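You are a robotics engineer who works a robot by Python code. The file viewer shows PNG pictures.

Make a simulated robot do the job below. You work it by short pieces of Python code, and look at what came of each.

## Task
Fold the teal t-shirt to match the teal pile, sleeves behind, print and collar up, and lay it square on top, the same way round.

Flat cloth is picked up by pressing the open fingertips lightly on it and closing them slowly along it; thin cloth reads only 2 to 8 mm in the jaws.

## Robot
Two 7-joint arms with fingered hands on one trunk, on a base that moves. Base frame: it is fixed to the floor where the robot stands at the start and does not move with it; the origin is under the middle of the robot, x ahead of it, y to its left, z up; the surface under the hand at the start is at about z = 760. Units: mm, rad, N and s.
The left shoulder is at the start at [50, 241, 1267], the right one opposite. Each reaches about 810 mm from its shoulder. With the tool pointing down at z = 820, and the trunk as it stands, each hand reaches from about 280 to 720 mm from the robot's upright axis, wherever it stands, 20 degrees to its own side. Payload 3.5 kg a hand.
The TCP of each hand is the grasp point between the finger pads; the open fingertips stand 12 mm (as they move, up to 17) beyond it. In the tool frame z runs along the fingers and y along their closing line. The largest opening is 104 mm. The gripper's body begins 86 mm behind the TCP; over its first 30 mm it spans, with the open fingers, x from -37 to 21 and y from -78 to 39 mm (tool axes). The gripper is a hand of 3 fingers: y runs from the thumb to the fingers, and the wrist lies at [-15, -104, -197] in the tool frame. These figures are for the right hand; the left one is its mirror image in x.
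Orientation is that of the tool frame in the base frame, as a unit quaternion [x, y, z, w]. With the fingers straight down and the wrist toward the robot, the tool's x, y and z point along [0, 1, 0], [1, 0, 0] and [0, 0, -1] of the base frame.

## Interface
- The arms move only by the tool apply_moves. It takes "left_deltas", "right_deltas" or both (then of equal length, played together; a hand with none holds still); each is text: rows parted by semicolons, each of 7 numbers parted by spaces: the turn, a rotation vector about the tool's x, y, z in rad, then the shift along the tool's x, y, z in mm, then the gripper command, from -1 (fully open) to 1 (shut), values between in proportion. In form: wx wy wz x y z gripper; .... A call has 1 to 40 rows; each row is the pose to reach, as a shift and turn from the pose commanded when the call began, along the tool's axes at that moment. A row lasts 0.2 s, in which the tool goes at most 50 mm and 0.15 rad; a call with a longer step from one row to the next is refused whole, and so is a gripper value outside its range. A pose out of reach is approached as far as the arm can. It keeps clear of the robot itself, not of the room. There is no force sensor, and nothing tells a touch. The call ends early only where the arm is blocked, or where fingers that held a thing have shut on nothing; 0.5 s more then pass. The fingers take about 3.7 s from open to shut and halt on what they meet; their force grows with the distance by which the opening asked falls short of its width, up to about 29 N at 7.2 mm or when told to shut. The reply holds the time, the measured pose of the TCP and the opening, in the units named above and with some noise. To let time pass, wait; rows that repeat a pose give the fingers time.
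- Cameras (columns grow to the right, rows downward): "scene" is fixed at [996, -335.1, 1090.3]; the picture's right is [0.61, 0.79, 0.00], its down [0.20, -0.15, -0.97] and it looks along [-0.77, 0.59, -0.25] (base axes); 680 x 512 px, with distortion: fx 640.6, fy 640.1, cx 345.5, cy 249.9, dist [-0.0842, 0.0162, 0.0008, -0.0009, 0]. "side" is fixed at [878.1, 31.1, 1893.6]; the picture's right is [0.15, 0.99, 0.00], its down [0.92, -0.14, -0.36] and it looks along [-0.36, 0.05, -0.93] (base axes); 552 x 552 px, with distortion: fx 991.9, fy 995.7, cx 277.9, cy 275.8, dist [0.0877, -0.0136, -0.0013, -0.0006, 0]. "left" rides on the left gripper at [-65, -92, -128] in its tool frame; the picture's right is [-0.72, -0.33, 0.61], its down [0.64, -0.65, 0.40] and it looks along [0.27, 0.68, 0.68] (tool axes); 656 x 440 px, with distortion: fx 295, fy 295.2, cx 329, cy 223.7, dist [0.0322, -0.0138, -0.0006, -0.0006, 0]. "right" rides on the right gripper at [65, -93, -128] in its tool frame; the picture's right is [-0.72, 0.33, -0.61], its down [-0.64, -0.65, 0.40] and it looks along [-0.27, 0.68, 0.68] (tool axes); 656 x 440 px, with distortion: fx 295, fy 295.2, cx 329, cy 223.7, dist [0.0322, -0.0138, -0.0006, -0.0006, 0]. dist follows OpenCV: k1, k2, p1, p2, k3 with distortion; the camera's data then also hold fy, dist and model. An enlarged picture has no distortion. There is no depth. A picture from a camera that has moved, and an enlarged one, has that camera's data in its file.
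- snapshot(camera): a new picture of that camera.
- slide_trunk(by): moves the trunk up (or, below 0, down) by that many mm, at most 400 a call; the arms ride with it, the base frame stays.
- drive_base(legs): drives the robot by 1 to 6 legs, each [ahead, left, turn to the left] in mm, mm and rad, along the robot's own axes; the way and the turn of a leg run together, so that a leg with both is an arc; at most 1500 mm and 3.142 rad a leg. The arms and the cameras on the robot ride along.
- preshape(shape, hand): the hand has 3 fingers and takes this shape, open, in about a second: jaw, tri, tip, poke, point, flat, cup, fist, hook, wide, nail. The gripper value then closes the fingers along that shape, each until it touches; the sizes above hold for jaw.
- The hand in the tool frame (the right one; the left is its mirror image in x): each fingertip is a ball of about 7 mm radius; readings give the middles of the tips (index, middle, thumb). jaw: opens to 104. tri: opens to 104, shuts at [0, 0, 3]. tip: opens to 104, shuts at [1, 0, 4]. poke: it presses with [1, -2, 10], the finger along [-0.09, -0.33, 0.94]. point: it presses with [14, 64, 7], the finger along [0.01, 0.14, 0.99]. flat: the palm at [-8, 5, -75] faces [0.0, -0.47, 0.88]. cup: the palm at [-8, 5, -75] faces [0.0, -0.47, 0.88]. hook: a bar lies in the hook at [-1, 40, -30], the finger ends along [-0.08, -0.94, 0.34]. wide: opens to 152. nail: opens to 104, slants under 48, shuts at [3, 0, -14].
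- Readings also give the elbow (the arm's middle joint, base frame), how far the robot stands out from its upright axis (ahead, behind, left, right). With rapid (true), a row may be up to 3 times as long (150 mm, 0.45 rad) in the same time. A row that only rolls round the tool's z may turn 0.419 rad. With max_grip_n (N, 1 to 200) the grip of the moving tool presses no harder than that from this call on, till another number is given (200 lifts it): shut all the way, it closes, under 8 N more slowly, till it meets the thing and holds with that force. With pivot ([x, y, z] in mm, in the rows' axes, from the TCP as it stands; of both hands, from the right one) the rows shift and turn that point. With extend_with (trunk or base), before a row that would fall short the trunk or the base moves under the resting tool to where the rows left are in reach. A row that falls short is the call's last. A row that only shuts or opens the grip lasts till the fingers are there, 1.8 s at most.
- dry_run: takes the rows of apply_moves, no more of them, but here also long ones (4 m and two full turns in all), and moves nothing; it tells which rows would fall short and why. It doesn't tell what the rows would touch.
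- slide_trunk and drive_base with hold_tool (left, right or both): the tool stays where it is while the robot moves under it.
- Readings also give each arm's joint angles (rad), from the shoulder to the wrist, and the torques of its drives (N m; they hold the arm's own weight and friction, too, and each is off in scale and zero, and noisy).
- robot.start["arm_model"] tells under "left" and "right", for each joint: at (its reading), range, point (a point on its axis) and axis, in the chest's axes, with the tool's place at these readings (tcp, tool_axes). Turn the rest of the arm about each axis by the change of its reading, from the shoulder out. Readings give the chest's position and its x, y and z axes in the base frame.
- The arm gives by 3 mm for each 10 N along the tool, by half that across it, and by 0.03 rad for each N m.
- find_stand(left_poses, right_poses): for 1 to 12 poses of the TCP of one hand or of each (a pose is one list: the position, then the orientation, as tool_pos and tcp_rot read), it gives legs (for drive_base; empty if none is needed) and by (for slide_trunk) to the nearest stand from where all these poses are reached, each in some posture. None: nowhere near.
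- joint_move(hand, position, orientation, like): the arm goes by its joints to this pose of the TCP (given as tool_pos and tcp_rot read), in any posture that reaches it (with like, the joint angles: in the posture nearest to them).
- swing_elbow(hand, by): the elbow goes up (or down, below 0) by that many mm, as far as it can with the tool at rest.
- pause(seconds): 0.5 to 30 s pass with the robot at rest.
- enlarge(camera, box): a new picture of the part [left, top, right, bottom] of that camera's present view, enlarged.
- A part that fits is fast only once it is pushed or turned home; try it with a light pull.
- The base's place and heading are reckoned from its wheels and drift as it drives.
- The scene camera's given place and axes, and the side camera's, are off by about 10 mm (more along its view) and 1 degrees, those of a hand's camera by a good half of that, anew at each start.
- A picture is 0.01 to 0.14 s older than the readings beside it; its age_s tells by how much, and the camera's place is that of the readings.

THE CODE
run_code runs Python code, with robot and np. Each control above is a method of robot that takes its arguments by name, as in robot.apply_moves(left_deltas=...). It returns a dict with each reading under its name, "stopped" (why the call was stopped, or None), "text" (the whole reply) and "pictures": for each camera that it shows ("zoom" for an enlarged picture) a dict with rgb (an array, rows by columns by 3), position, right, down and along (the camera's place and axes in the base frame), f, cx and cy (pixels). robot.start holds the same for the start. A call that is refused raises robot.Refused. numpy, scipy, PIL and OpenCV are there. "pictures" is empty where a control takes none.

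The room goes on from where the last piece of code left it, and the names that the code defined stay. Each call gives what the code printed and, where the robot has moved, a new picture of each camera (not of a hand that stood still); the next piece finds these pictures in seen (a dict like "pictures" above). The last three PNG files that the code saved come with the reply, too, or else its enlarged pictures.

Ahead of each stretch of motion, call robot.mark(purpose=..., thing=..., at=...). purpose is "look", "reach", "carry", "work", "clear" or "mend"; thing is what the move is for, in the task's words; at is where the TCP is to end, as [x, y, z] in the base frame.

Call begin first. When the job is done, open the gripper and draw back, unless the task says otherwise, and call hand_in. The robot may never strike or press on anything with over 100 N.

Request:
begin()

```text
The code runs in /workdir/runs/start0.
t: 0.0
left_tool_pos: [438.4, 274.6, 1069.1]
left_tcp_rot: [0.707, 0.707, 0.001, 0.001]
left_finger_gap: 103.7
left_shape: jaw
left_fingertips: [[-6.3, 57.5, 2.5], [10.8, 58.6, 4.0], [-0.7, -58.7, 3.0]]
left_joint angles: [0.703, 0.956, -0.436, 2.307, 0.824, -1.686, 0.824]
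left_joint torques: [7.99, 4.39, 4.81, 1.26, -0.51, 0.48, -0.02]
left_elbow: [178.0, 480.0, 1133.0]
right_tool_pos: [462.3, -98.6, 1038.5]
right_tcp_rot: [0.706, 0.708, -0.002, 0.002]
right_finger_gap: 103.5
right_shape: jaw
right_fingertips: [[6.1, 58.2, 3.0], [-10.8, 59.0, 3.9], [0.3, -58.7, 1.5]]
right_joint angles: [1.265, 0.569, -1.255, 2.117, 0.689, -1.709, 1.335]
right_joint torques: [11.59, 0.52, 5.0, 1.68, -0.39, 0.13, 0.11]
right_elbow: [302.0, -380.0, 1174.0]
trunk travel left (down, up): [-363.0, 391.0]
robot x, y, heading: [1.2, -2.7, -0.001]
stands out: [540.0, 240.0, 560.0, 450.0]
chest position: [29.8, -0.0, 1268.8]
chest axes: [[0.9966, 0.0, -0.0826], [0.0, 1.0, 0.0], [0.0826, 0.0, 0.9966]]
at 0 s; pictures: scene, right, left, side
```

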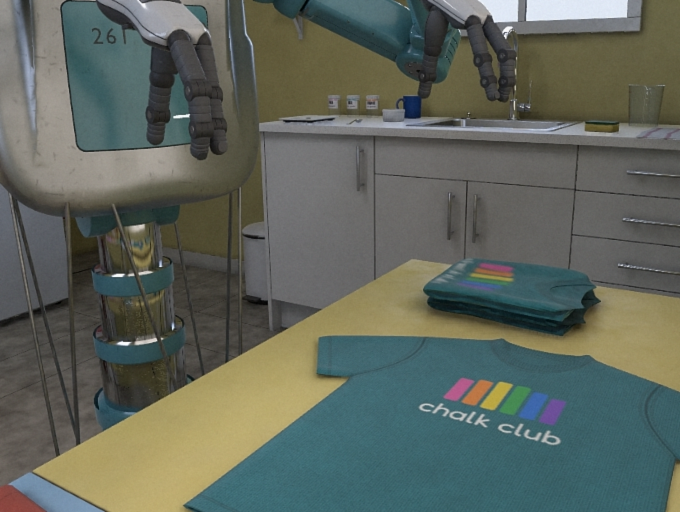

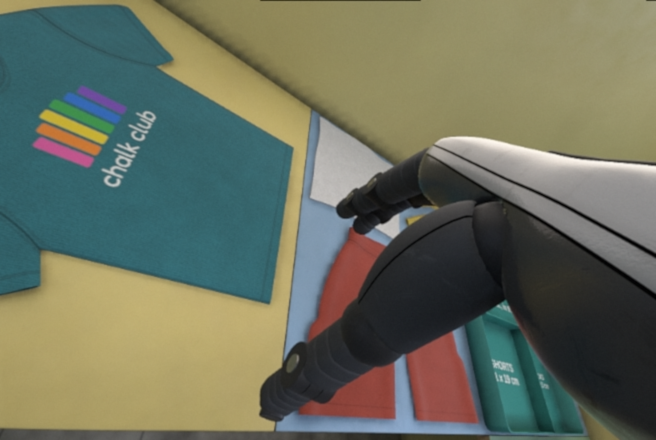

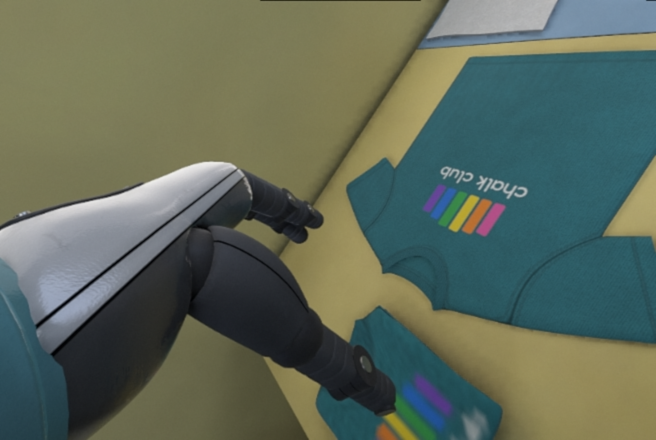

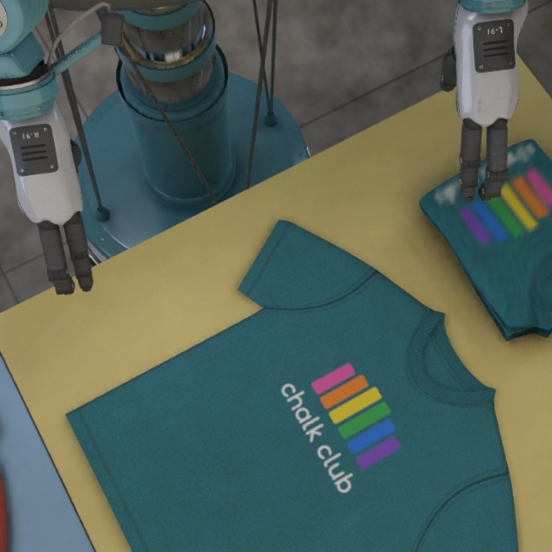

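```python
import numpy as np, cv2, json, os
from PIL import Image
S=robot.start
print(S.keys())
for k,p in S['pictures'].items():
    print(k,{kk:(v if kk!='rgb' else v.shape) for kk,v in p.items()})
print(S['arm_model'])
print(S['text'])
for k,p in S['pictures'].items():
    Image.fromarray(p['rgb']).resize((p['rgb'].shape[1]*2,p['rgb'].shape[0]*2),Image.LANCZOS).save(f's_{k}.png')
print(os.getcwd(), os.listdir('.'))
```

```text
dict_keys(['stopped', 'text', 't', 'left_tool_pos', 'left_tcp_rot', 'left_finger_gap', 'left_shape', 'left_fingertips', 'left_joint angles', 'left_joint torques', 'left_elbow', 'right_tool_pos', 'right_tcp_rot', 'right_finger_gap', 'right_shape', 'right_fingertips', 'right_joint angles', 'right_joint torques', 'right_elbow', 'trunk travel left (down, up)', 'robot x, y, heading', 'stands out', 'chest position', 'chest axes', 'pictures', 'arm_model'])
scene {'position': array([ 996. , -335.1, 1090.3]), 'right': array([0.6094, 0.7929, 0.    ]), 'down': array([ 0.1963, -0.1509, -0.9689]), 'along': array([-0.7682,  0.5904, -0.2476]), 'f': 640.6, 'cx': 345.5, 'cy': 249.9, 'fy': 640.1, 'dist': array([-0.0842,  0.0162,  0.0008, -0.0009,  0.    ]), 'model': 'radial', 'age_s': 0.086, 'rgb': (512, 680, 3)}
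right {'position': array([ 370.1,  -32.9, 1166.4]), 'right': array([ 0.3267, -0.7163,  0.6167]), 'down': array([-0.6518, -0.6432, -0.4018]), 'along': array([ 0.6844, -0.2707, -0.6769]), 'f': 295.0, 'cx': 329.0, 'cy': 223.7, 'fy': 295.2, 'dist': array([ 0.0322, -0.0138, -0.0006, -0.0006,  0.    ]), 'model': 'radial', 'age_s': 0.027, 'rgb': (440, 656, 3)}
left {'position': array([ 345.5,  209.9, 1197. ]), 'right': array([-0.3256, -0.7188, -0.6142]), 'down': array([-0.6521,  0.6412, -0.4047]), 'along': array([ 0.6847,  0.2687, -0.6775]), 'f': 295.0, 'cx': 329.0, 'cy': 223.7, 'fy': 295.2, 'dist': array([ 0.0322, -0.0138, -0.0006, -0.0006,  0.    ]), 'model': 'radial', 'age_s': 0.025, 'rgb': (440, 656, 3)}
side {'position': array([ 878.1,   31.1, 1893.6]), 'right': array([0.1468, 0.9892, 0.    ]), 'down': array([ 0.9222, -0.1368, -0.3617]), 'along': array([-0.3578,  0.0531, -0.9323]), 'f': 991.9, 'cx': 277.9, 'cy': 275.8, 'fy': 995.7, 'dist': array([ 0.0877, -0.0136, -0.0013, -0.0006,  0.    ]), 'model': 'radial', 'age_s': 0.066, 'rgb': (552, 552, 3)}
{'left': {'at': [0.70354, 0.95644, -0.43581, 2.3075, 0.82467, -1.68564, 0.82432], 'range': [[-1.15192, 2.96706], [-0.40143, 2.56563], [-2.56563, 2.56563], [0.03491, 2.51327], [-2.86234, 2.86234], [-2.00713, 2.00713], [-3.00197, 3.00197]], 'point': [[20.0, 173.5, 0.0], [20.0, 240.5, 0.0], [53.7, 314.5, -39.8], [158.7, 480.0, -123.3], [222.3, 427.7, -78.7], [303.1, 289.7, 22.5], [339.8, 289.7, -18.5]], 'axis': [[0.0, -1.0, 0.0], [0.7625, 0.0, 0.647], [-0.3729, -0.8172, 0.4395], [0.1574, -0.5225, -0.838], [-0.4267, 0.7293, -0.5349], [-0.5471, -0.6791, -0.4895], [-0.6665, -0.0003, 0.7455]], 'slides': [False, False, False, False, False, False, False], 'tcp': [423.7, 274.6, -165.3], 'tool_axes': [[-0.0003, 1.0, 0.0002], [0.9965, 0.0003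, 0.0837], [0.0837, 0.0002, -0.9965]]}, 'right': {'at': [1.26624, 0.56933, -1.25507, 2.11726, 0.68888, -1.70938, 1.33448], 'range': [[-1.15192, 2.96706], [-0.40143, 2.56563], [-2.56563, 2.56563], [0.03491, 2.51327], [-2.86234, 2.86234], [-2.00713, 2.00713], [-3.00197, 3.00197]], 'point': [[20.0, -173.5, 0.0], [20.0, -240.5, 0.0], [92.7, -289.3, -22.9], [279.0, -380.1, -72.1], [314.6, -295.5, -53.6], [329.7, -113.0, -5.8], [366.3, -113.1, -46.8]], 'axis': [[0.0, -1.0, 0.0], [-0.2999, 0.0, -0.954], [0.8035, -0.5391, -0.2526], [0.1255, -0.2615, 0.957], [0.0797, 0.9642, 0.253], [0.7254, -0.2302, 0.6487], [0.6661, -0.0027, -0.7459]], 'slides': [False, False, False, False, False, False, False], 'tcp': [450.1, -98.6, -193.7], 'tool_axes': [[-0.0012, 1.0, -0.0048], [0.9965, 0.0016, 0.0831], [0.0831, -0.0046, -0.9965]]}}
t: 0.0
left_tool_pos: [438.4, 274.6, 1069.1]
left_tcp_rot: [0.707, 0.707, 0.001, 0.001]
left_finger_gap: 103.7
left_shape: jaw
left_fingertips: [[-6.3, 57.5, 2.5], [10.8, 58.6, 4.0], [-0.7, -58.7, 3.0]]
left_joint angles: [0.703, 0.956, -0.436, 2.307, 0.824, -1.686, 0.824]
left_joint torques: [7.99, 4.39, 4.81, 1.26, -0.51, 0.48, -0.02]
left_elbow: [178.0, 480.0, 1133.0]
right_tool_pos: [462.3, -98.6, 1038.5]
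right_tcp_rot: [0.706, 0.708, -0.002, 0.002]
right_finger_gap: 103.5
right_shape: jaw
right_fingertips: [[6.1, 58.2, 3.0], [-10.8, 59.0, 3.9], [0.3, -58.7, 1.5]]
right_joint angles: [1.265, 0.569, -1.255, 2.117, 0.689, -1.709, 1.335]
right_joint torques: [11.59, 0.52, 5.0, 1.68, -0.39, 0.13, 0.11]
right_elbow: [302.0, -380.0, 1174.0]
trunk travel left (down, up): [-363.0, 391.0]
robot x, y, heading: [1.2, -2.7, -0.001]
stands out: [540.0, 240.0, 560.0, 450.0]
chest position: [29.8, -0.0, 1268.8]
chest axes: [[0.9966, 0.0, -0.0826], [0.0, 1.0, 0.0], [0.0826, 0.0, 0.9966]]
/workdir/runs/start0 ['now.json', '.link', 's_left.png', '.new', '.mark', '.shown', 's_scene.png', 'printed.txt', 's_side.png', 'pics', 's_right.png']
at 0 s; pictures: s_right.png, s_left.png, s_side.png
```

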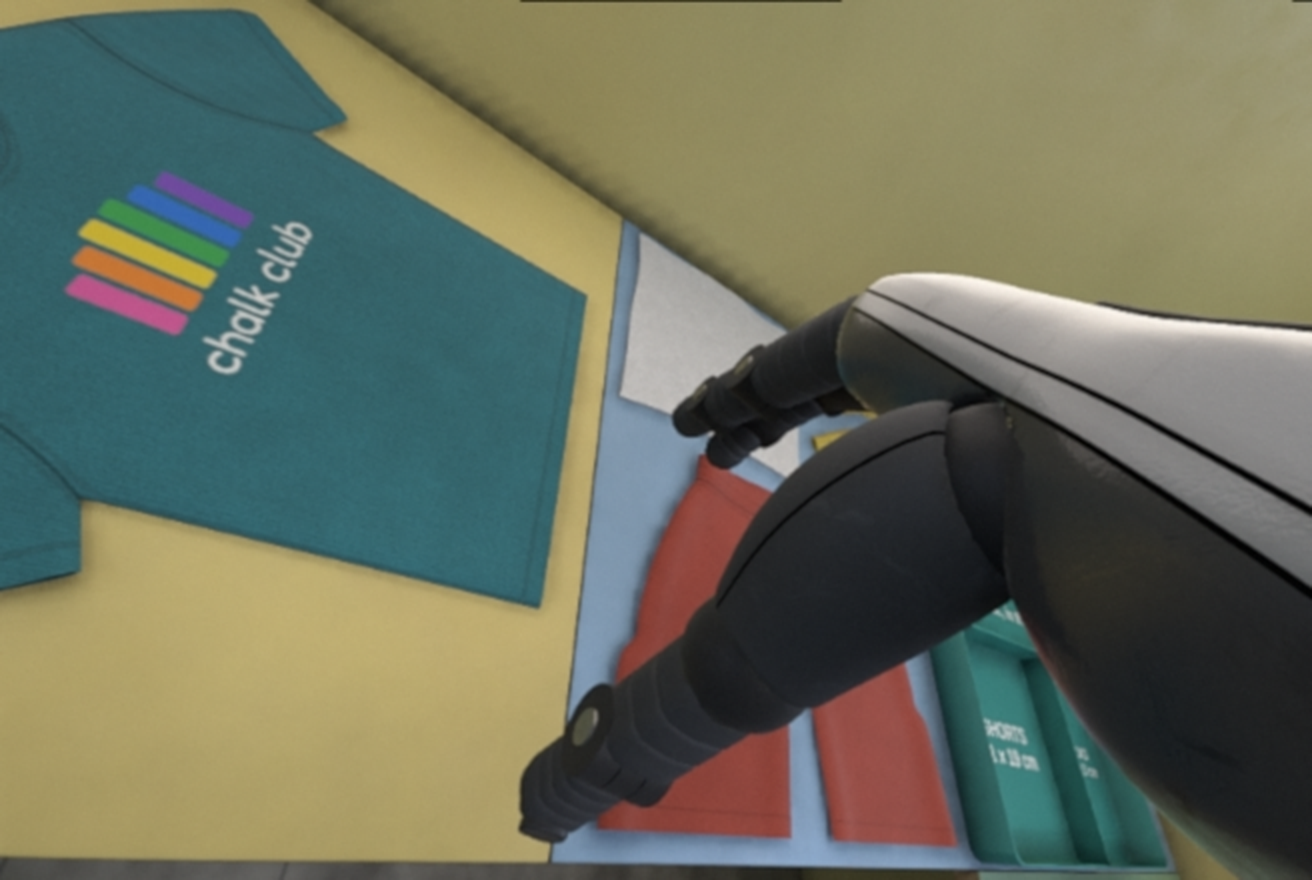

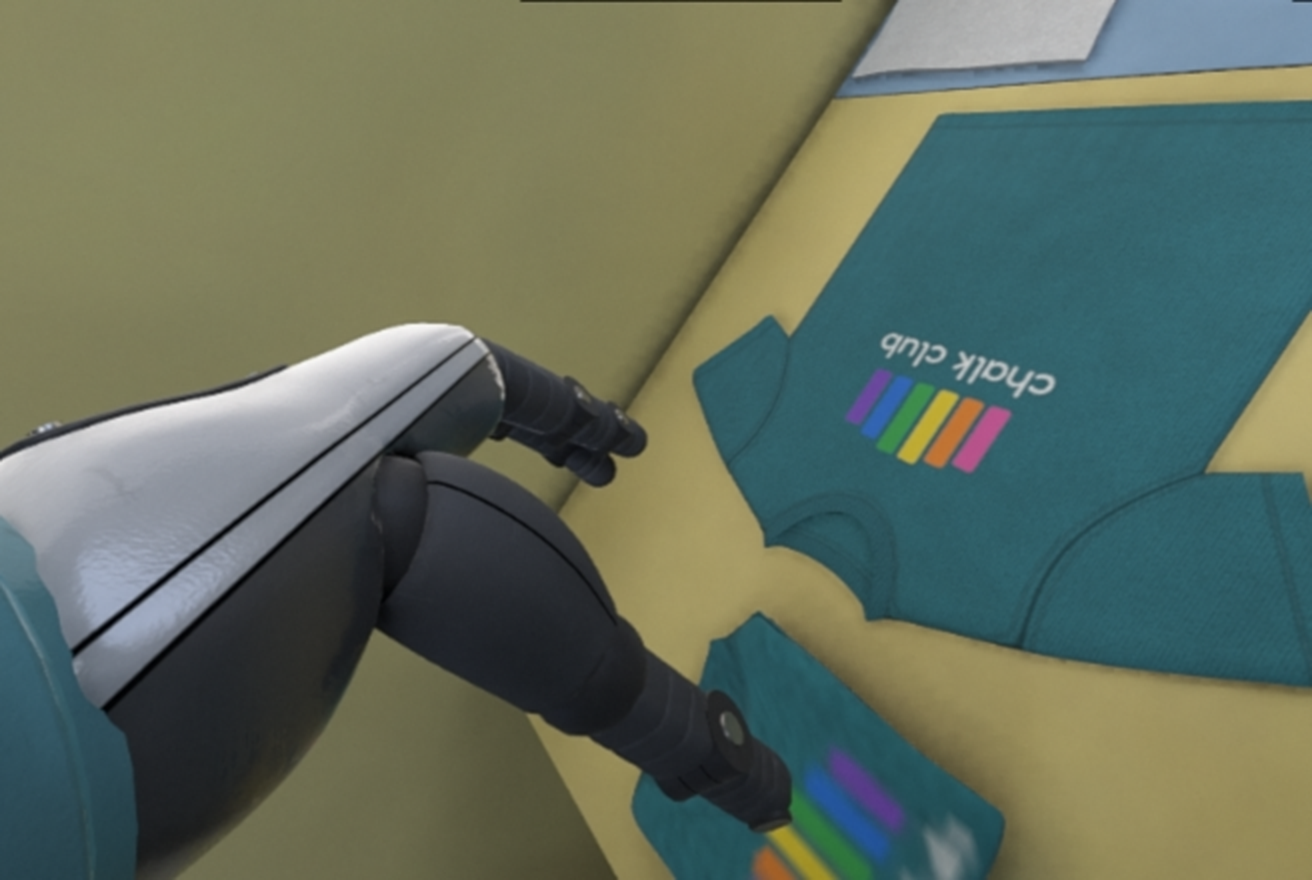

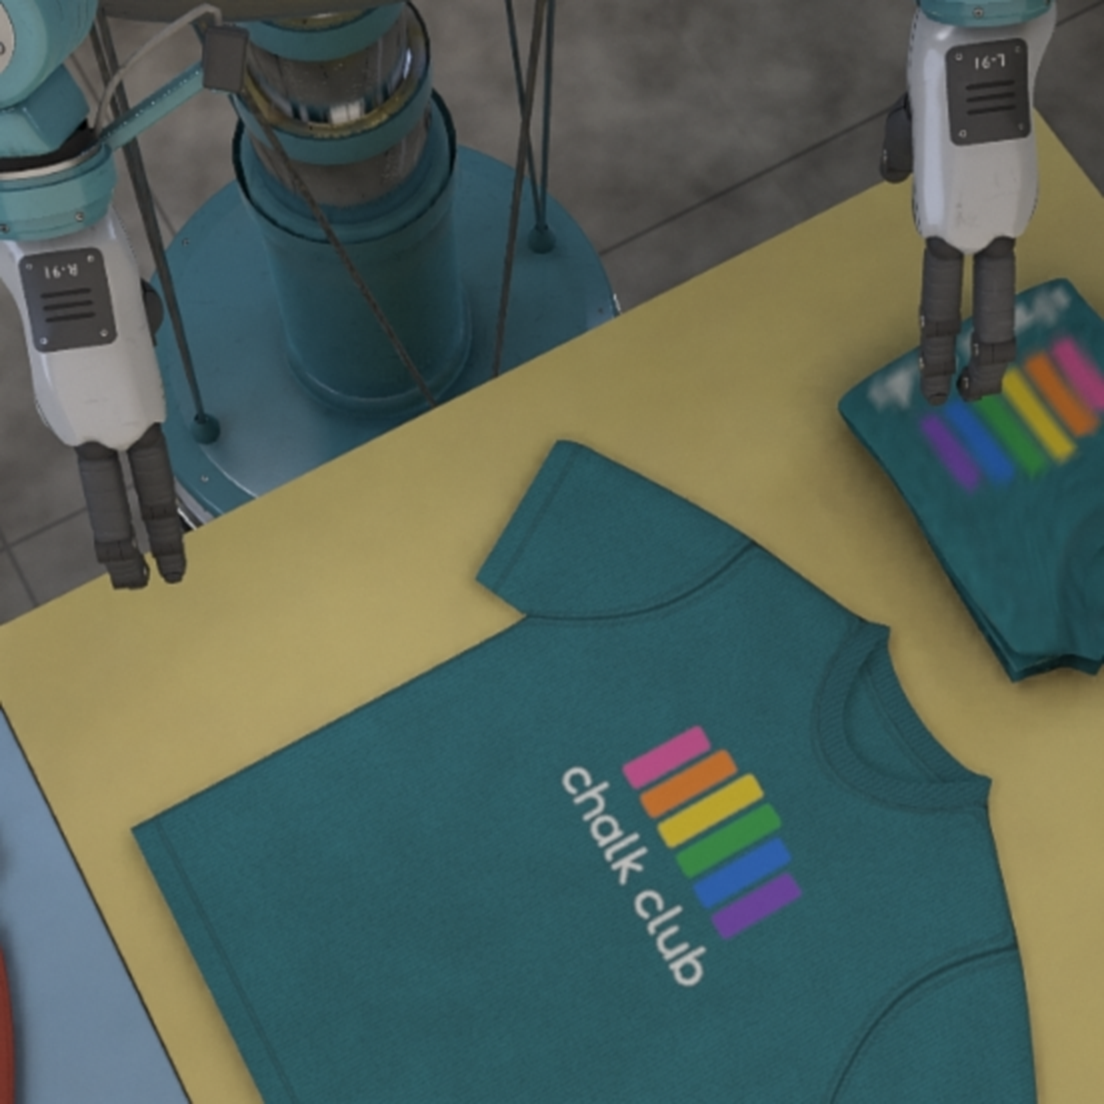

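```python
def proj(p,P):
    P=np.asarray(P,float); d=P-p['position']
    x=d@p['right']; y=d@p['down']; z=d@p['along']
    x=x/z; y=y/z
    if p.get('dist') is not None:
        k1,k2,p1,p2,k3=p['dist']; r2=x*x+y*y
        s=1+k1*r2+k2*r2*r2+k3*r2**3
        bad=(r2>2.6)|(z<=0)
        x,y=x*s+2*p1*x*y+p2*(r2+2*x*x), y*s+p1*(r2+2*y*y)+2*p2*x*y
        x=np.where(bad,1e3,x)
    return np.stack([p['f']*x+p['cx'],p.get('fy',p['f'])*y+p['cy']],-1)
def ray(p,uv):
    K=np.array([[p['f'],0,p['cx']],[0,p.get('fy',p['f']),p['cy']],[0,0,1.]])
    D=np.array(p['dist']) if p.get('dist') is not None else np.zeros(5)
    q=cv2.undistortPointsIter(np.array([[uv]],float),K,D,None,None,(3,100,1e-9))[0,0]
    d=q[0]*p['right']+q[1]*p['down']+p['along']
    return d/np.linalg.norm(d)
def hit(p,uv,z=760):
    d=ray(p,uv); return p['position']+d*(z-p['position'][2])/d[2]
def tri(obs):
    A=np.zeros((3,3)); b=np.zeros(3)
    for p,uv in obs:
        d=ray(p,uv); M=np.eye(3)-np.outer(d,d); A+=M; b+=M@p['position']
    X=np.linalg.solve(A,b)
    return X,[np.round(proj(p,X)-uv,1) for p,uv in obs]
def ortho(p,z=760,xr=(150,1250),yr=(-700,750),s=1.0,grid=True):
    xs=np.arange(xr[1],xr[0],-1/s); ys=np.arange(yr[1],yr[0],-1/s)
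    X,Y=np.meshgrid(xs,ys,indexing='ij')
    uv=proj(p,np.stack([X,Y,np.full_like(X,z)],-1)).astype(np.float32)
    im=cv2.remap(p['rgb'],uv[...,0],uv[...,1],cv2.INTER_CUBIC)
    if grid:
        for x in range(-1000,2000,100):
            r=int((xr[1]-x)*s); cv2.line(im,(0,r),(im.shape[1],r),(255,255,255),1); cv2.putText(im,str(x),(2,r-2),0,0.45,(255,255,0),1)
        for y in range(-1000,2000,100):
            c=int((yr[1]-y)*s); cv2.line(im,(c,0),(c,im.shape[0]),(255,255,255),1); cv2.putText(im,str(y),(c+2,12),0,0.45,(255,255,0),1)
    return im
P0=S['pictures']
for k in ['side','left','right']:
    Image.fromarray(ortho(P0[k])).save(f'o_{k}.png')
```

```text
at 0 s; pictures: o_side.png, o_left.png, o_right.png
```

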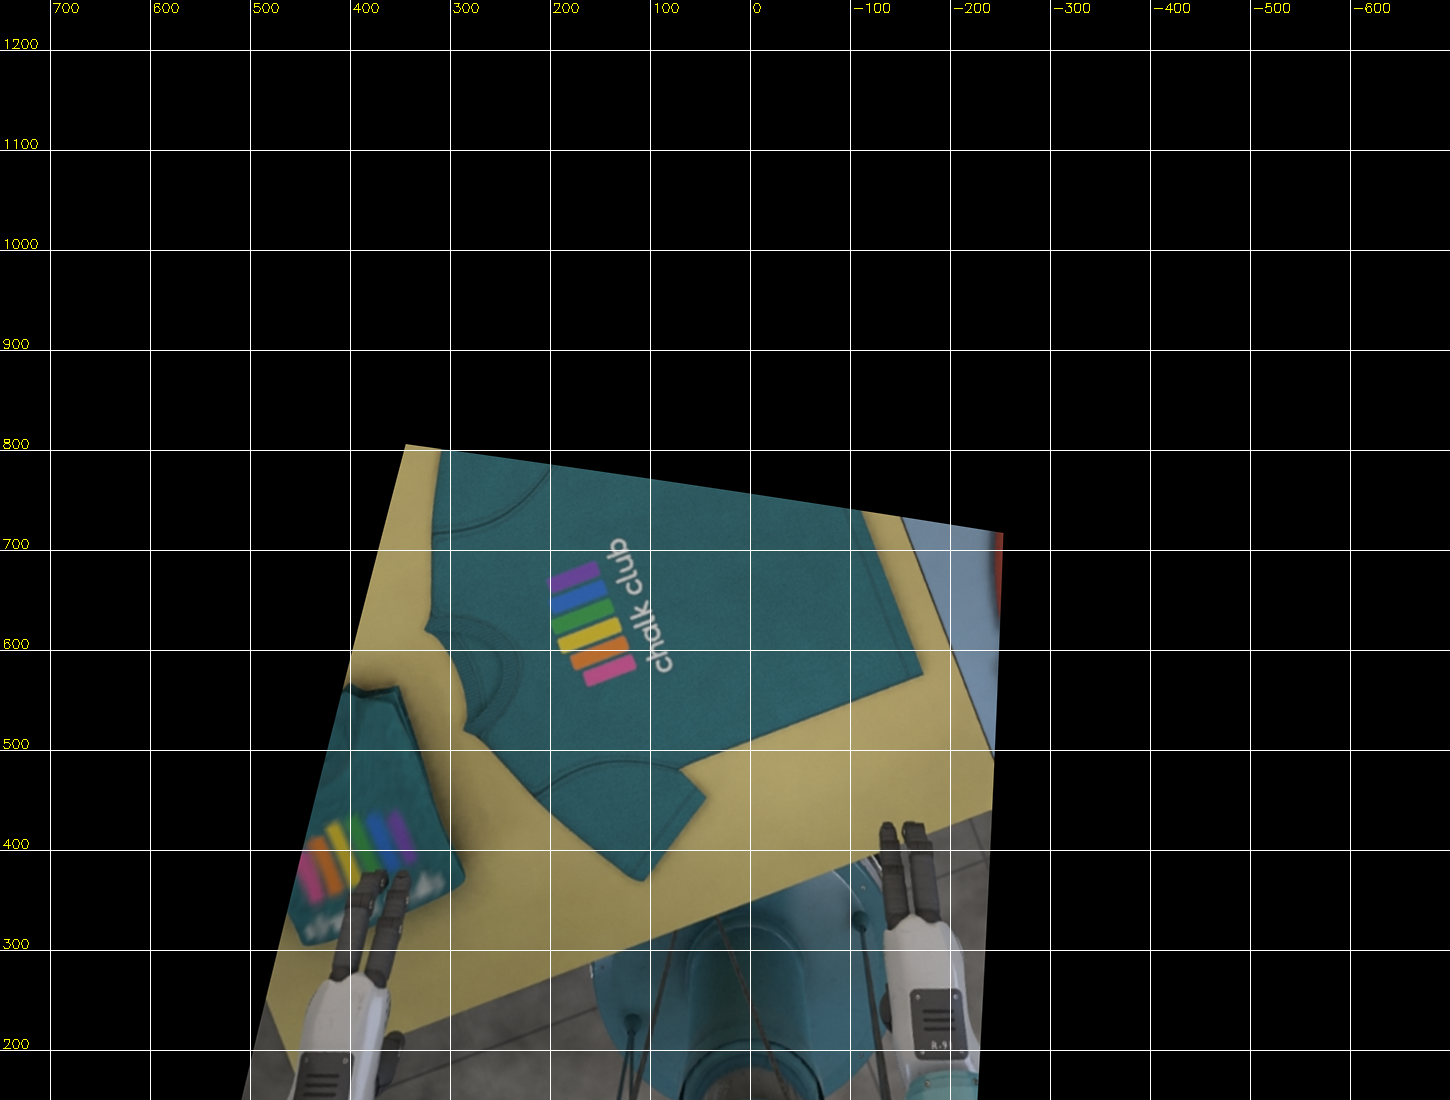

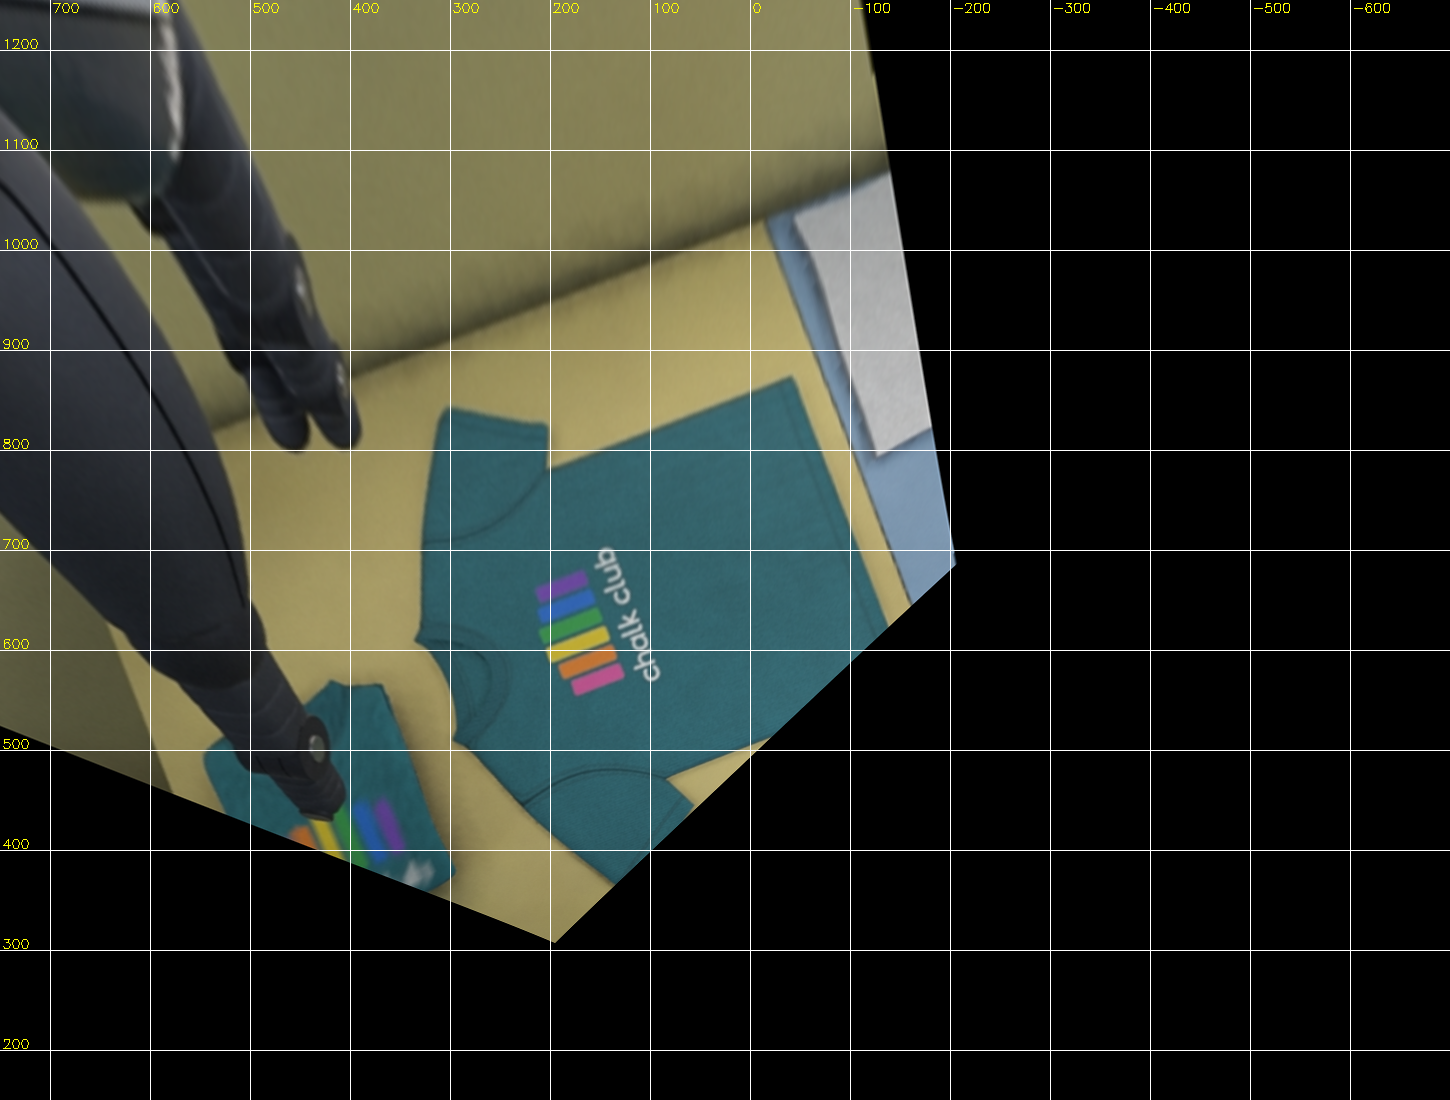

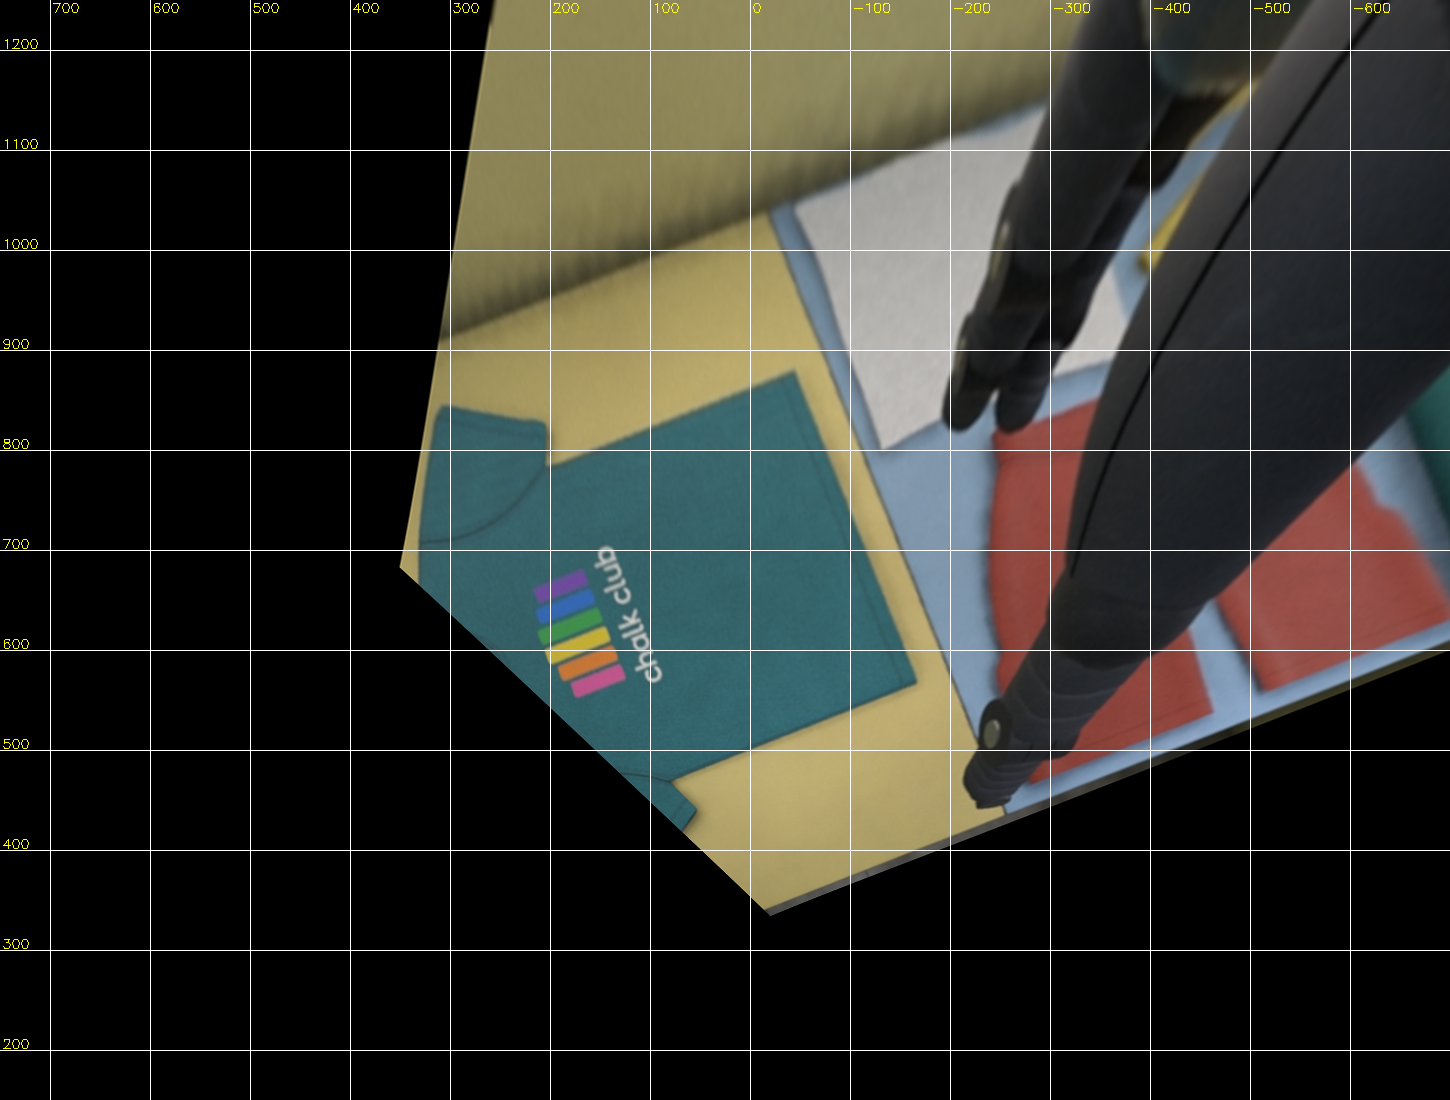

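```python
z1=robot.enlarge(camera='scene',box=[410,235,620,355])
z2=robot.enlarge(camera='side',box=[392,120,552,360])
z3=robot.enlarge(camera='left',box=[290,280,530,440])
for z in (z1,z2,z3): print({k:(v if k!='rgb' else v.shape) for k,v in z['pictures']['zoom'].items()})
```

```text
{'position': array([ 996. , -335.1, 1090.3]), 'right': array([0.6094, 0.7929, 0.    ]), 'down': array([ 0.1963, -0.1509, -0.9689]), 'along': array([-0.7682,  0.5904, -0.2476]), 'f': 2024.5, 'cx': -204.0, 'cy': 111.5, 'age_s': 0.086, 'rgb': (513, 680, 3)}
{'position': array([ 878.1,   31.1, 1893.6]), 'right': array([0.1468, 0.9892, 0.    ]), 'down': array([ 0.9222, -0.1368, -0.3617]), 'along': array([-0.3578,  0.0531, -0.9323]), 'f': 2296.7, 'cx': -88.1, 'cy': 357.8, 'age_s': 0.066, 'rgb': (552, 552, 3)}
{'position': array([ 345.5,  209.9, 1197. ]), 'right': array([-0.3256, -0.7188, -0.6142]), 'down': array([-0.6521,  0.6412, -0.4047]), 'along': array([ 0.6847,  0.2687, -0.6775]), 'f': 814.2, 'cx': 107.2, 'cy': -149.8, 'age_s': 0.025, 'rgb': (444, 656, 3)}
at 0 s; pictures: 002_zoom.png, 003_zoom.png, 004_zoom.png
```

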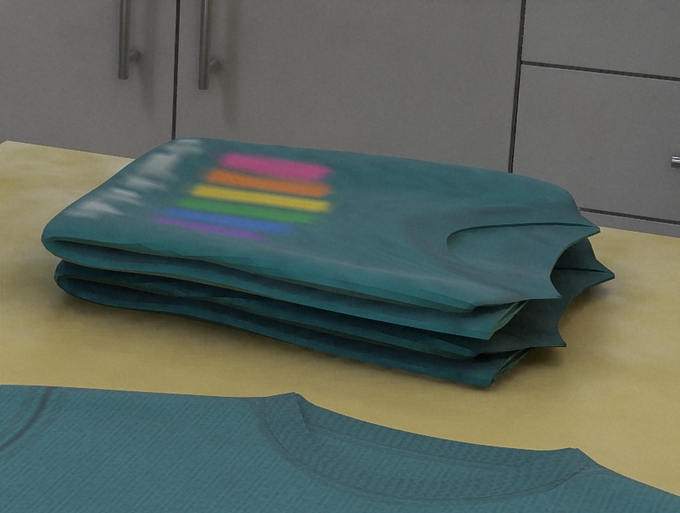

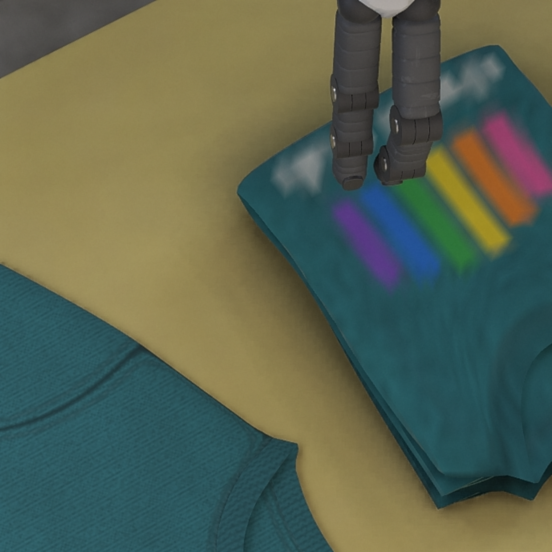

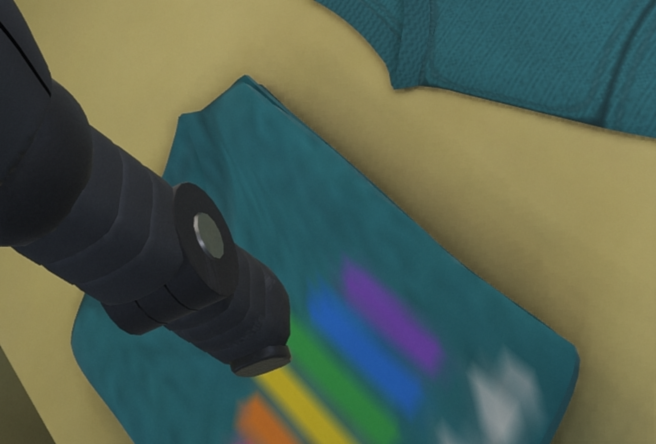

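```python
def zoom(cam,box):
    return robot.enlarge(camera=cam,box=[int(b) for b in box])['pictures']['zoom']
def tiles(cam,nx,ny,box=None):
    H,W=P0[cam]['rgb'].shape[:2]
    if box is None: box=[0,0,W,H]
    out=[]
    xs=np.linspace(box[0],box[2],nx+1); ys=np.linspace(box[1],box[3],ny+1)
    for i in range(nx):
        for j in range(ny):
            out.append(zoom(cam,[max(0,xs[i]-8),max(0,ys[j]-8),min(W,xs[i+1]+8),min(H,ys[j+1]+8)]))
    return out
TH=np.radians(20.5)
V=np.array([np.cos(TH),np.sin(TH),0]); U=np.array([-np.sin(TH),np.cos(TH),0]); Z=np.array([0,0,1.])
def T2B(v,u,z): return v*V+u*U+z*Z
def B2T(P): P=np.asarray(P,float); return np.stack([P@V,P@U,P[...,2]],-1)
def orthoT(ps,z=762,vr=(300,980),ur=(-450,420),s=1.5,grid=50):
    if isinstance(ps,dict): ps=[ps]
    vs=vr[1]-np.arange(int((vr[1]-vr[0])*s))/s; us=ur[1]-np.arange(int((ur[1]-ur[0])*s))/s
    A,B=np.meshgrid(vs,us,indexing='ij')
    P=A[...,None]*V+B[...,None]*U+z*Z
    im=np.zeros(A.shape+(3,),np.uint8); best=np.zeros(A.shape)
    for p in ps:
        uv=proj(p,P).astype(np.float32); H,W=p['rgb'].shape[:2]
        m=np.minimum(np.minimum(uv[...,0],W-1-uv[...,0]),np.minimum(uv[...,1],H-1-uv[...,1]))
        m=np.where((P-p['position'])@p['along']>0,m,-1)
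        t=cv2.remap(p['rgb'],uv[...,0],uv[...,1],cv2.INTER_LINEAR)
        sel=m>best; im[sel]=t[sel]; best[sel]=m[sel]
    if grid:
        ov=im.copy()
        for x in range(-1000,2000,grid):
            r=int(round((vr[1]-x)*s)); cv2.line(ov,(0,r),(im.shape[1],r),(255,255,255),1)
            c=int(round((ur[1]-x)*s)); cv2.line(ov,(c,0),(c,im.shape[0]),(255,255,255),1)
        im=cv2.addWeighted(im,0.7,ov,0.3,0)
        for x in range(-1000,2000,grid):
            r=int(round((vr[1]-x)*s)); cv2.putText(im,str(x),(2,r-2),0,0.45,(255,255,0),1)
            c=int(round((ur[1]-x)*s)); cv2.putText(im,str(x),(c+2,12),0,0.45,(255,255,0),1)
    return im
def save(im,n): Image.fromarray(im).save(n)
T0={'side':tiles('side',2,2,[0,40,552,552]),'left':tiles('left',2,3,[270,0,656,440]),'right':tiles('right',2,3,[0,0,340,440]),'scene':tiles('scene',3,2,[0,245,680,512])}
for k in ['side','left','right']:
    save(orthoT(T0[k]),f'o_{k}.png')
```

```text
at 0 s; pictures: o_side.png, o_left.png, o_right.png
```

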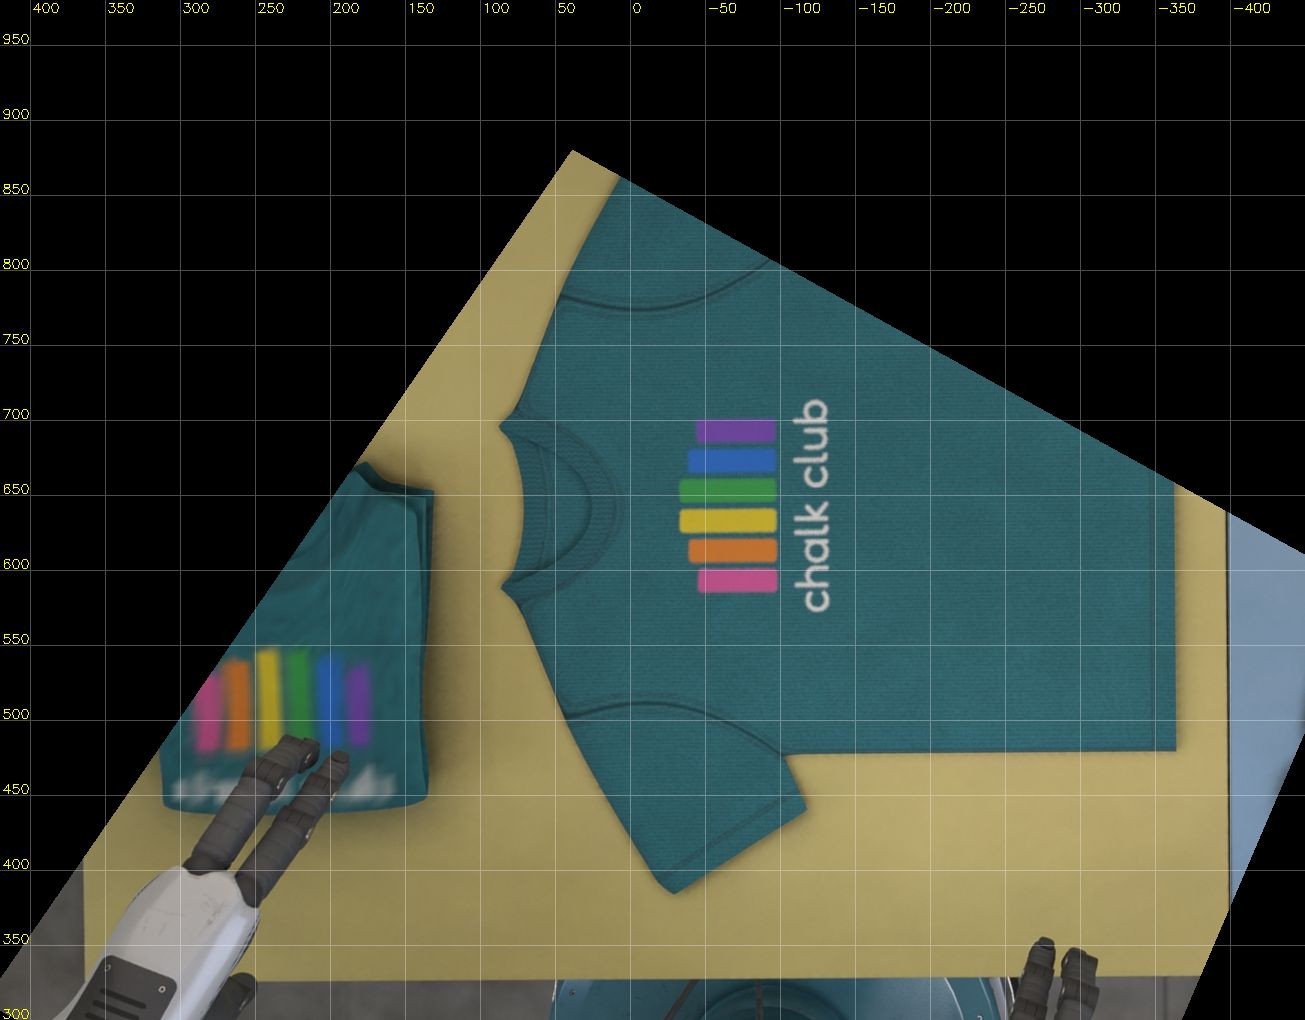

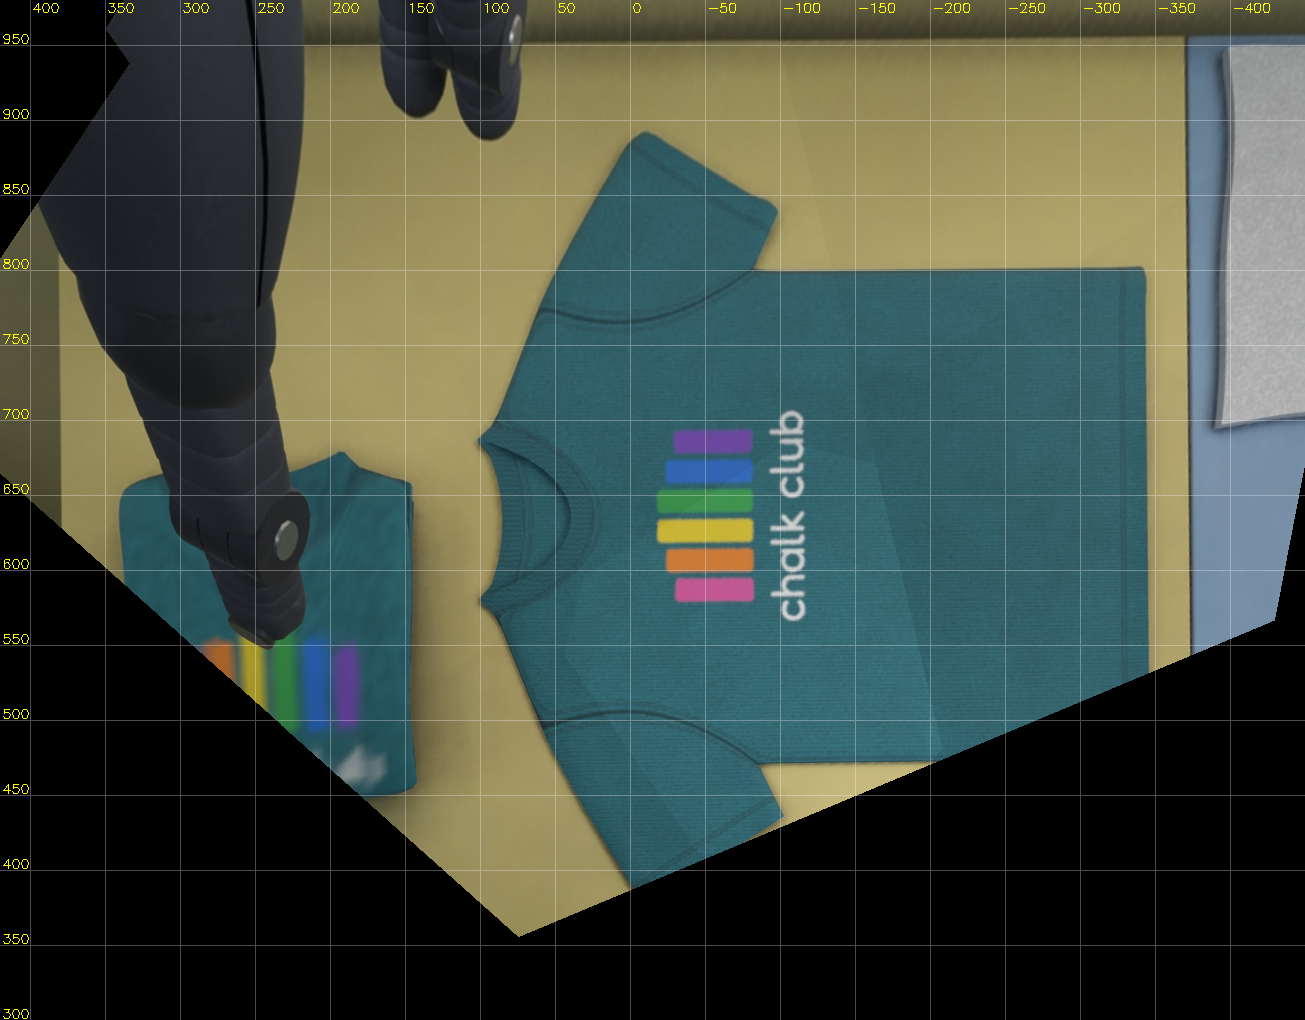

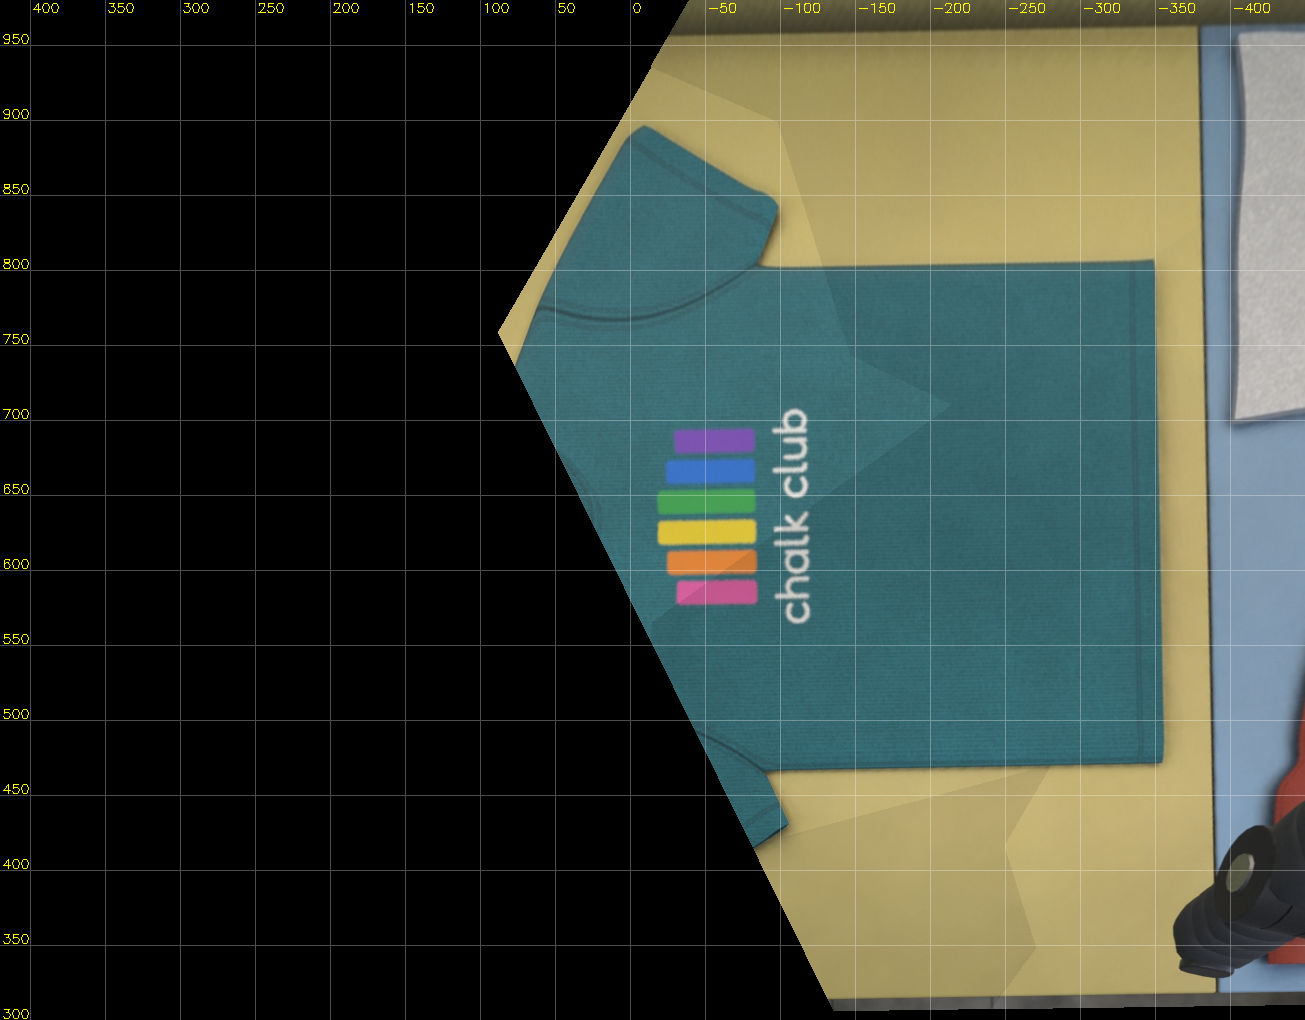

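```python
save(orthoT(T0['scene']),'o_scene.png')
a=zoom('scene',[305,325,405,400]); b=zoom('scene',[170,440,266,512]); c=zoom('scene',[490,315,610,400]); d=zoom('right',[0,240,80,300])
save(np.vstack([np.hstack([a['rgb'][:510],b['rgb'][:510]]),np.hstack([c['rgb'][:510],cv2.resize(d['rgb'],(680,510))])]),'det.png')
e=zoom('scene',[415,255,520,335]); f=zoom('scene',[510,260,615,340]);
save(np.hstack([e['rgb'][:510],f['rgb'][:510]]),'det2.png')
```

```text
at 0 s; pictures: o_scene.png, det.png, det2.png
```

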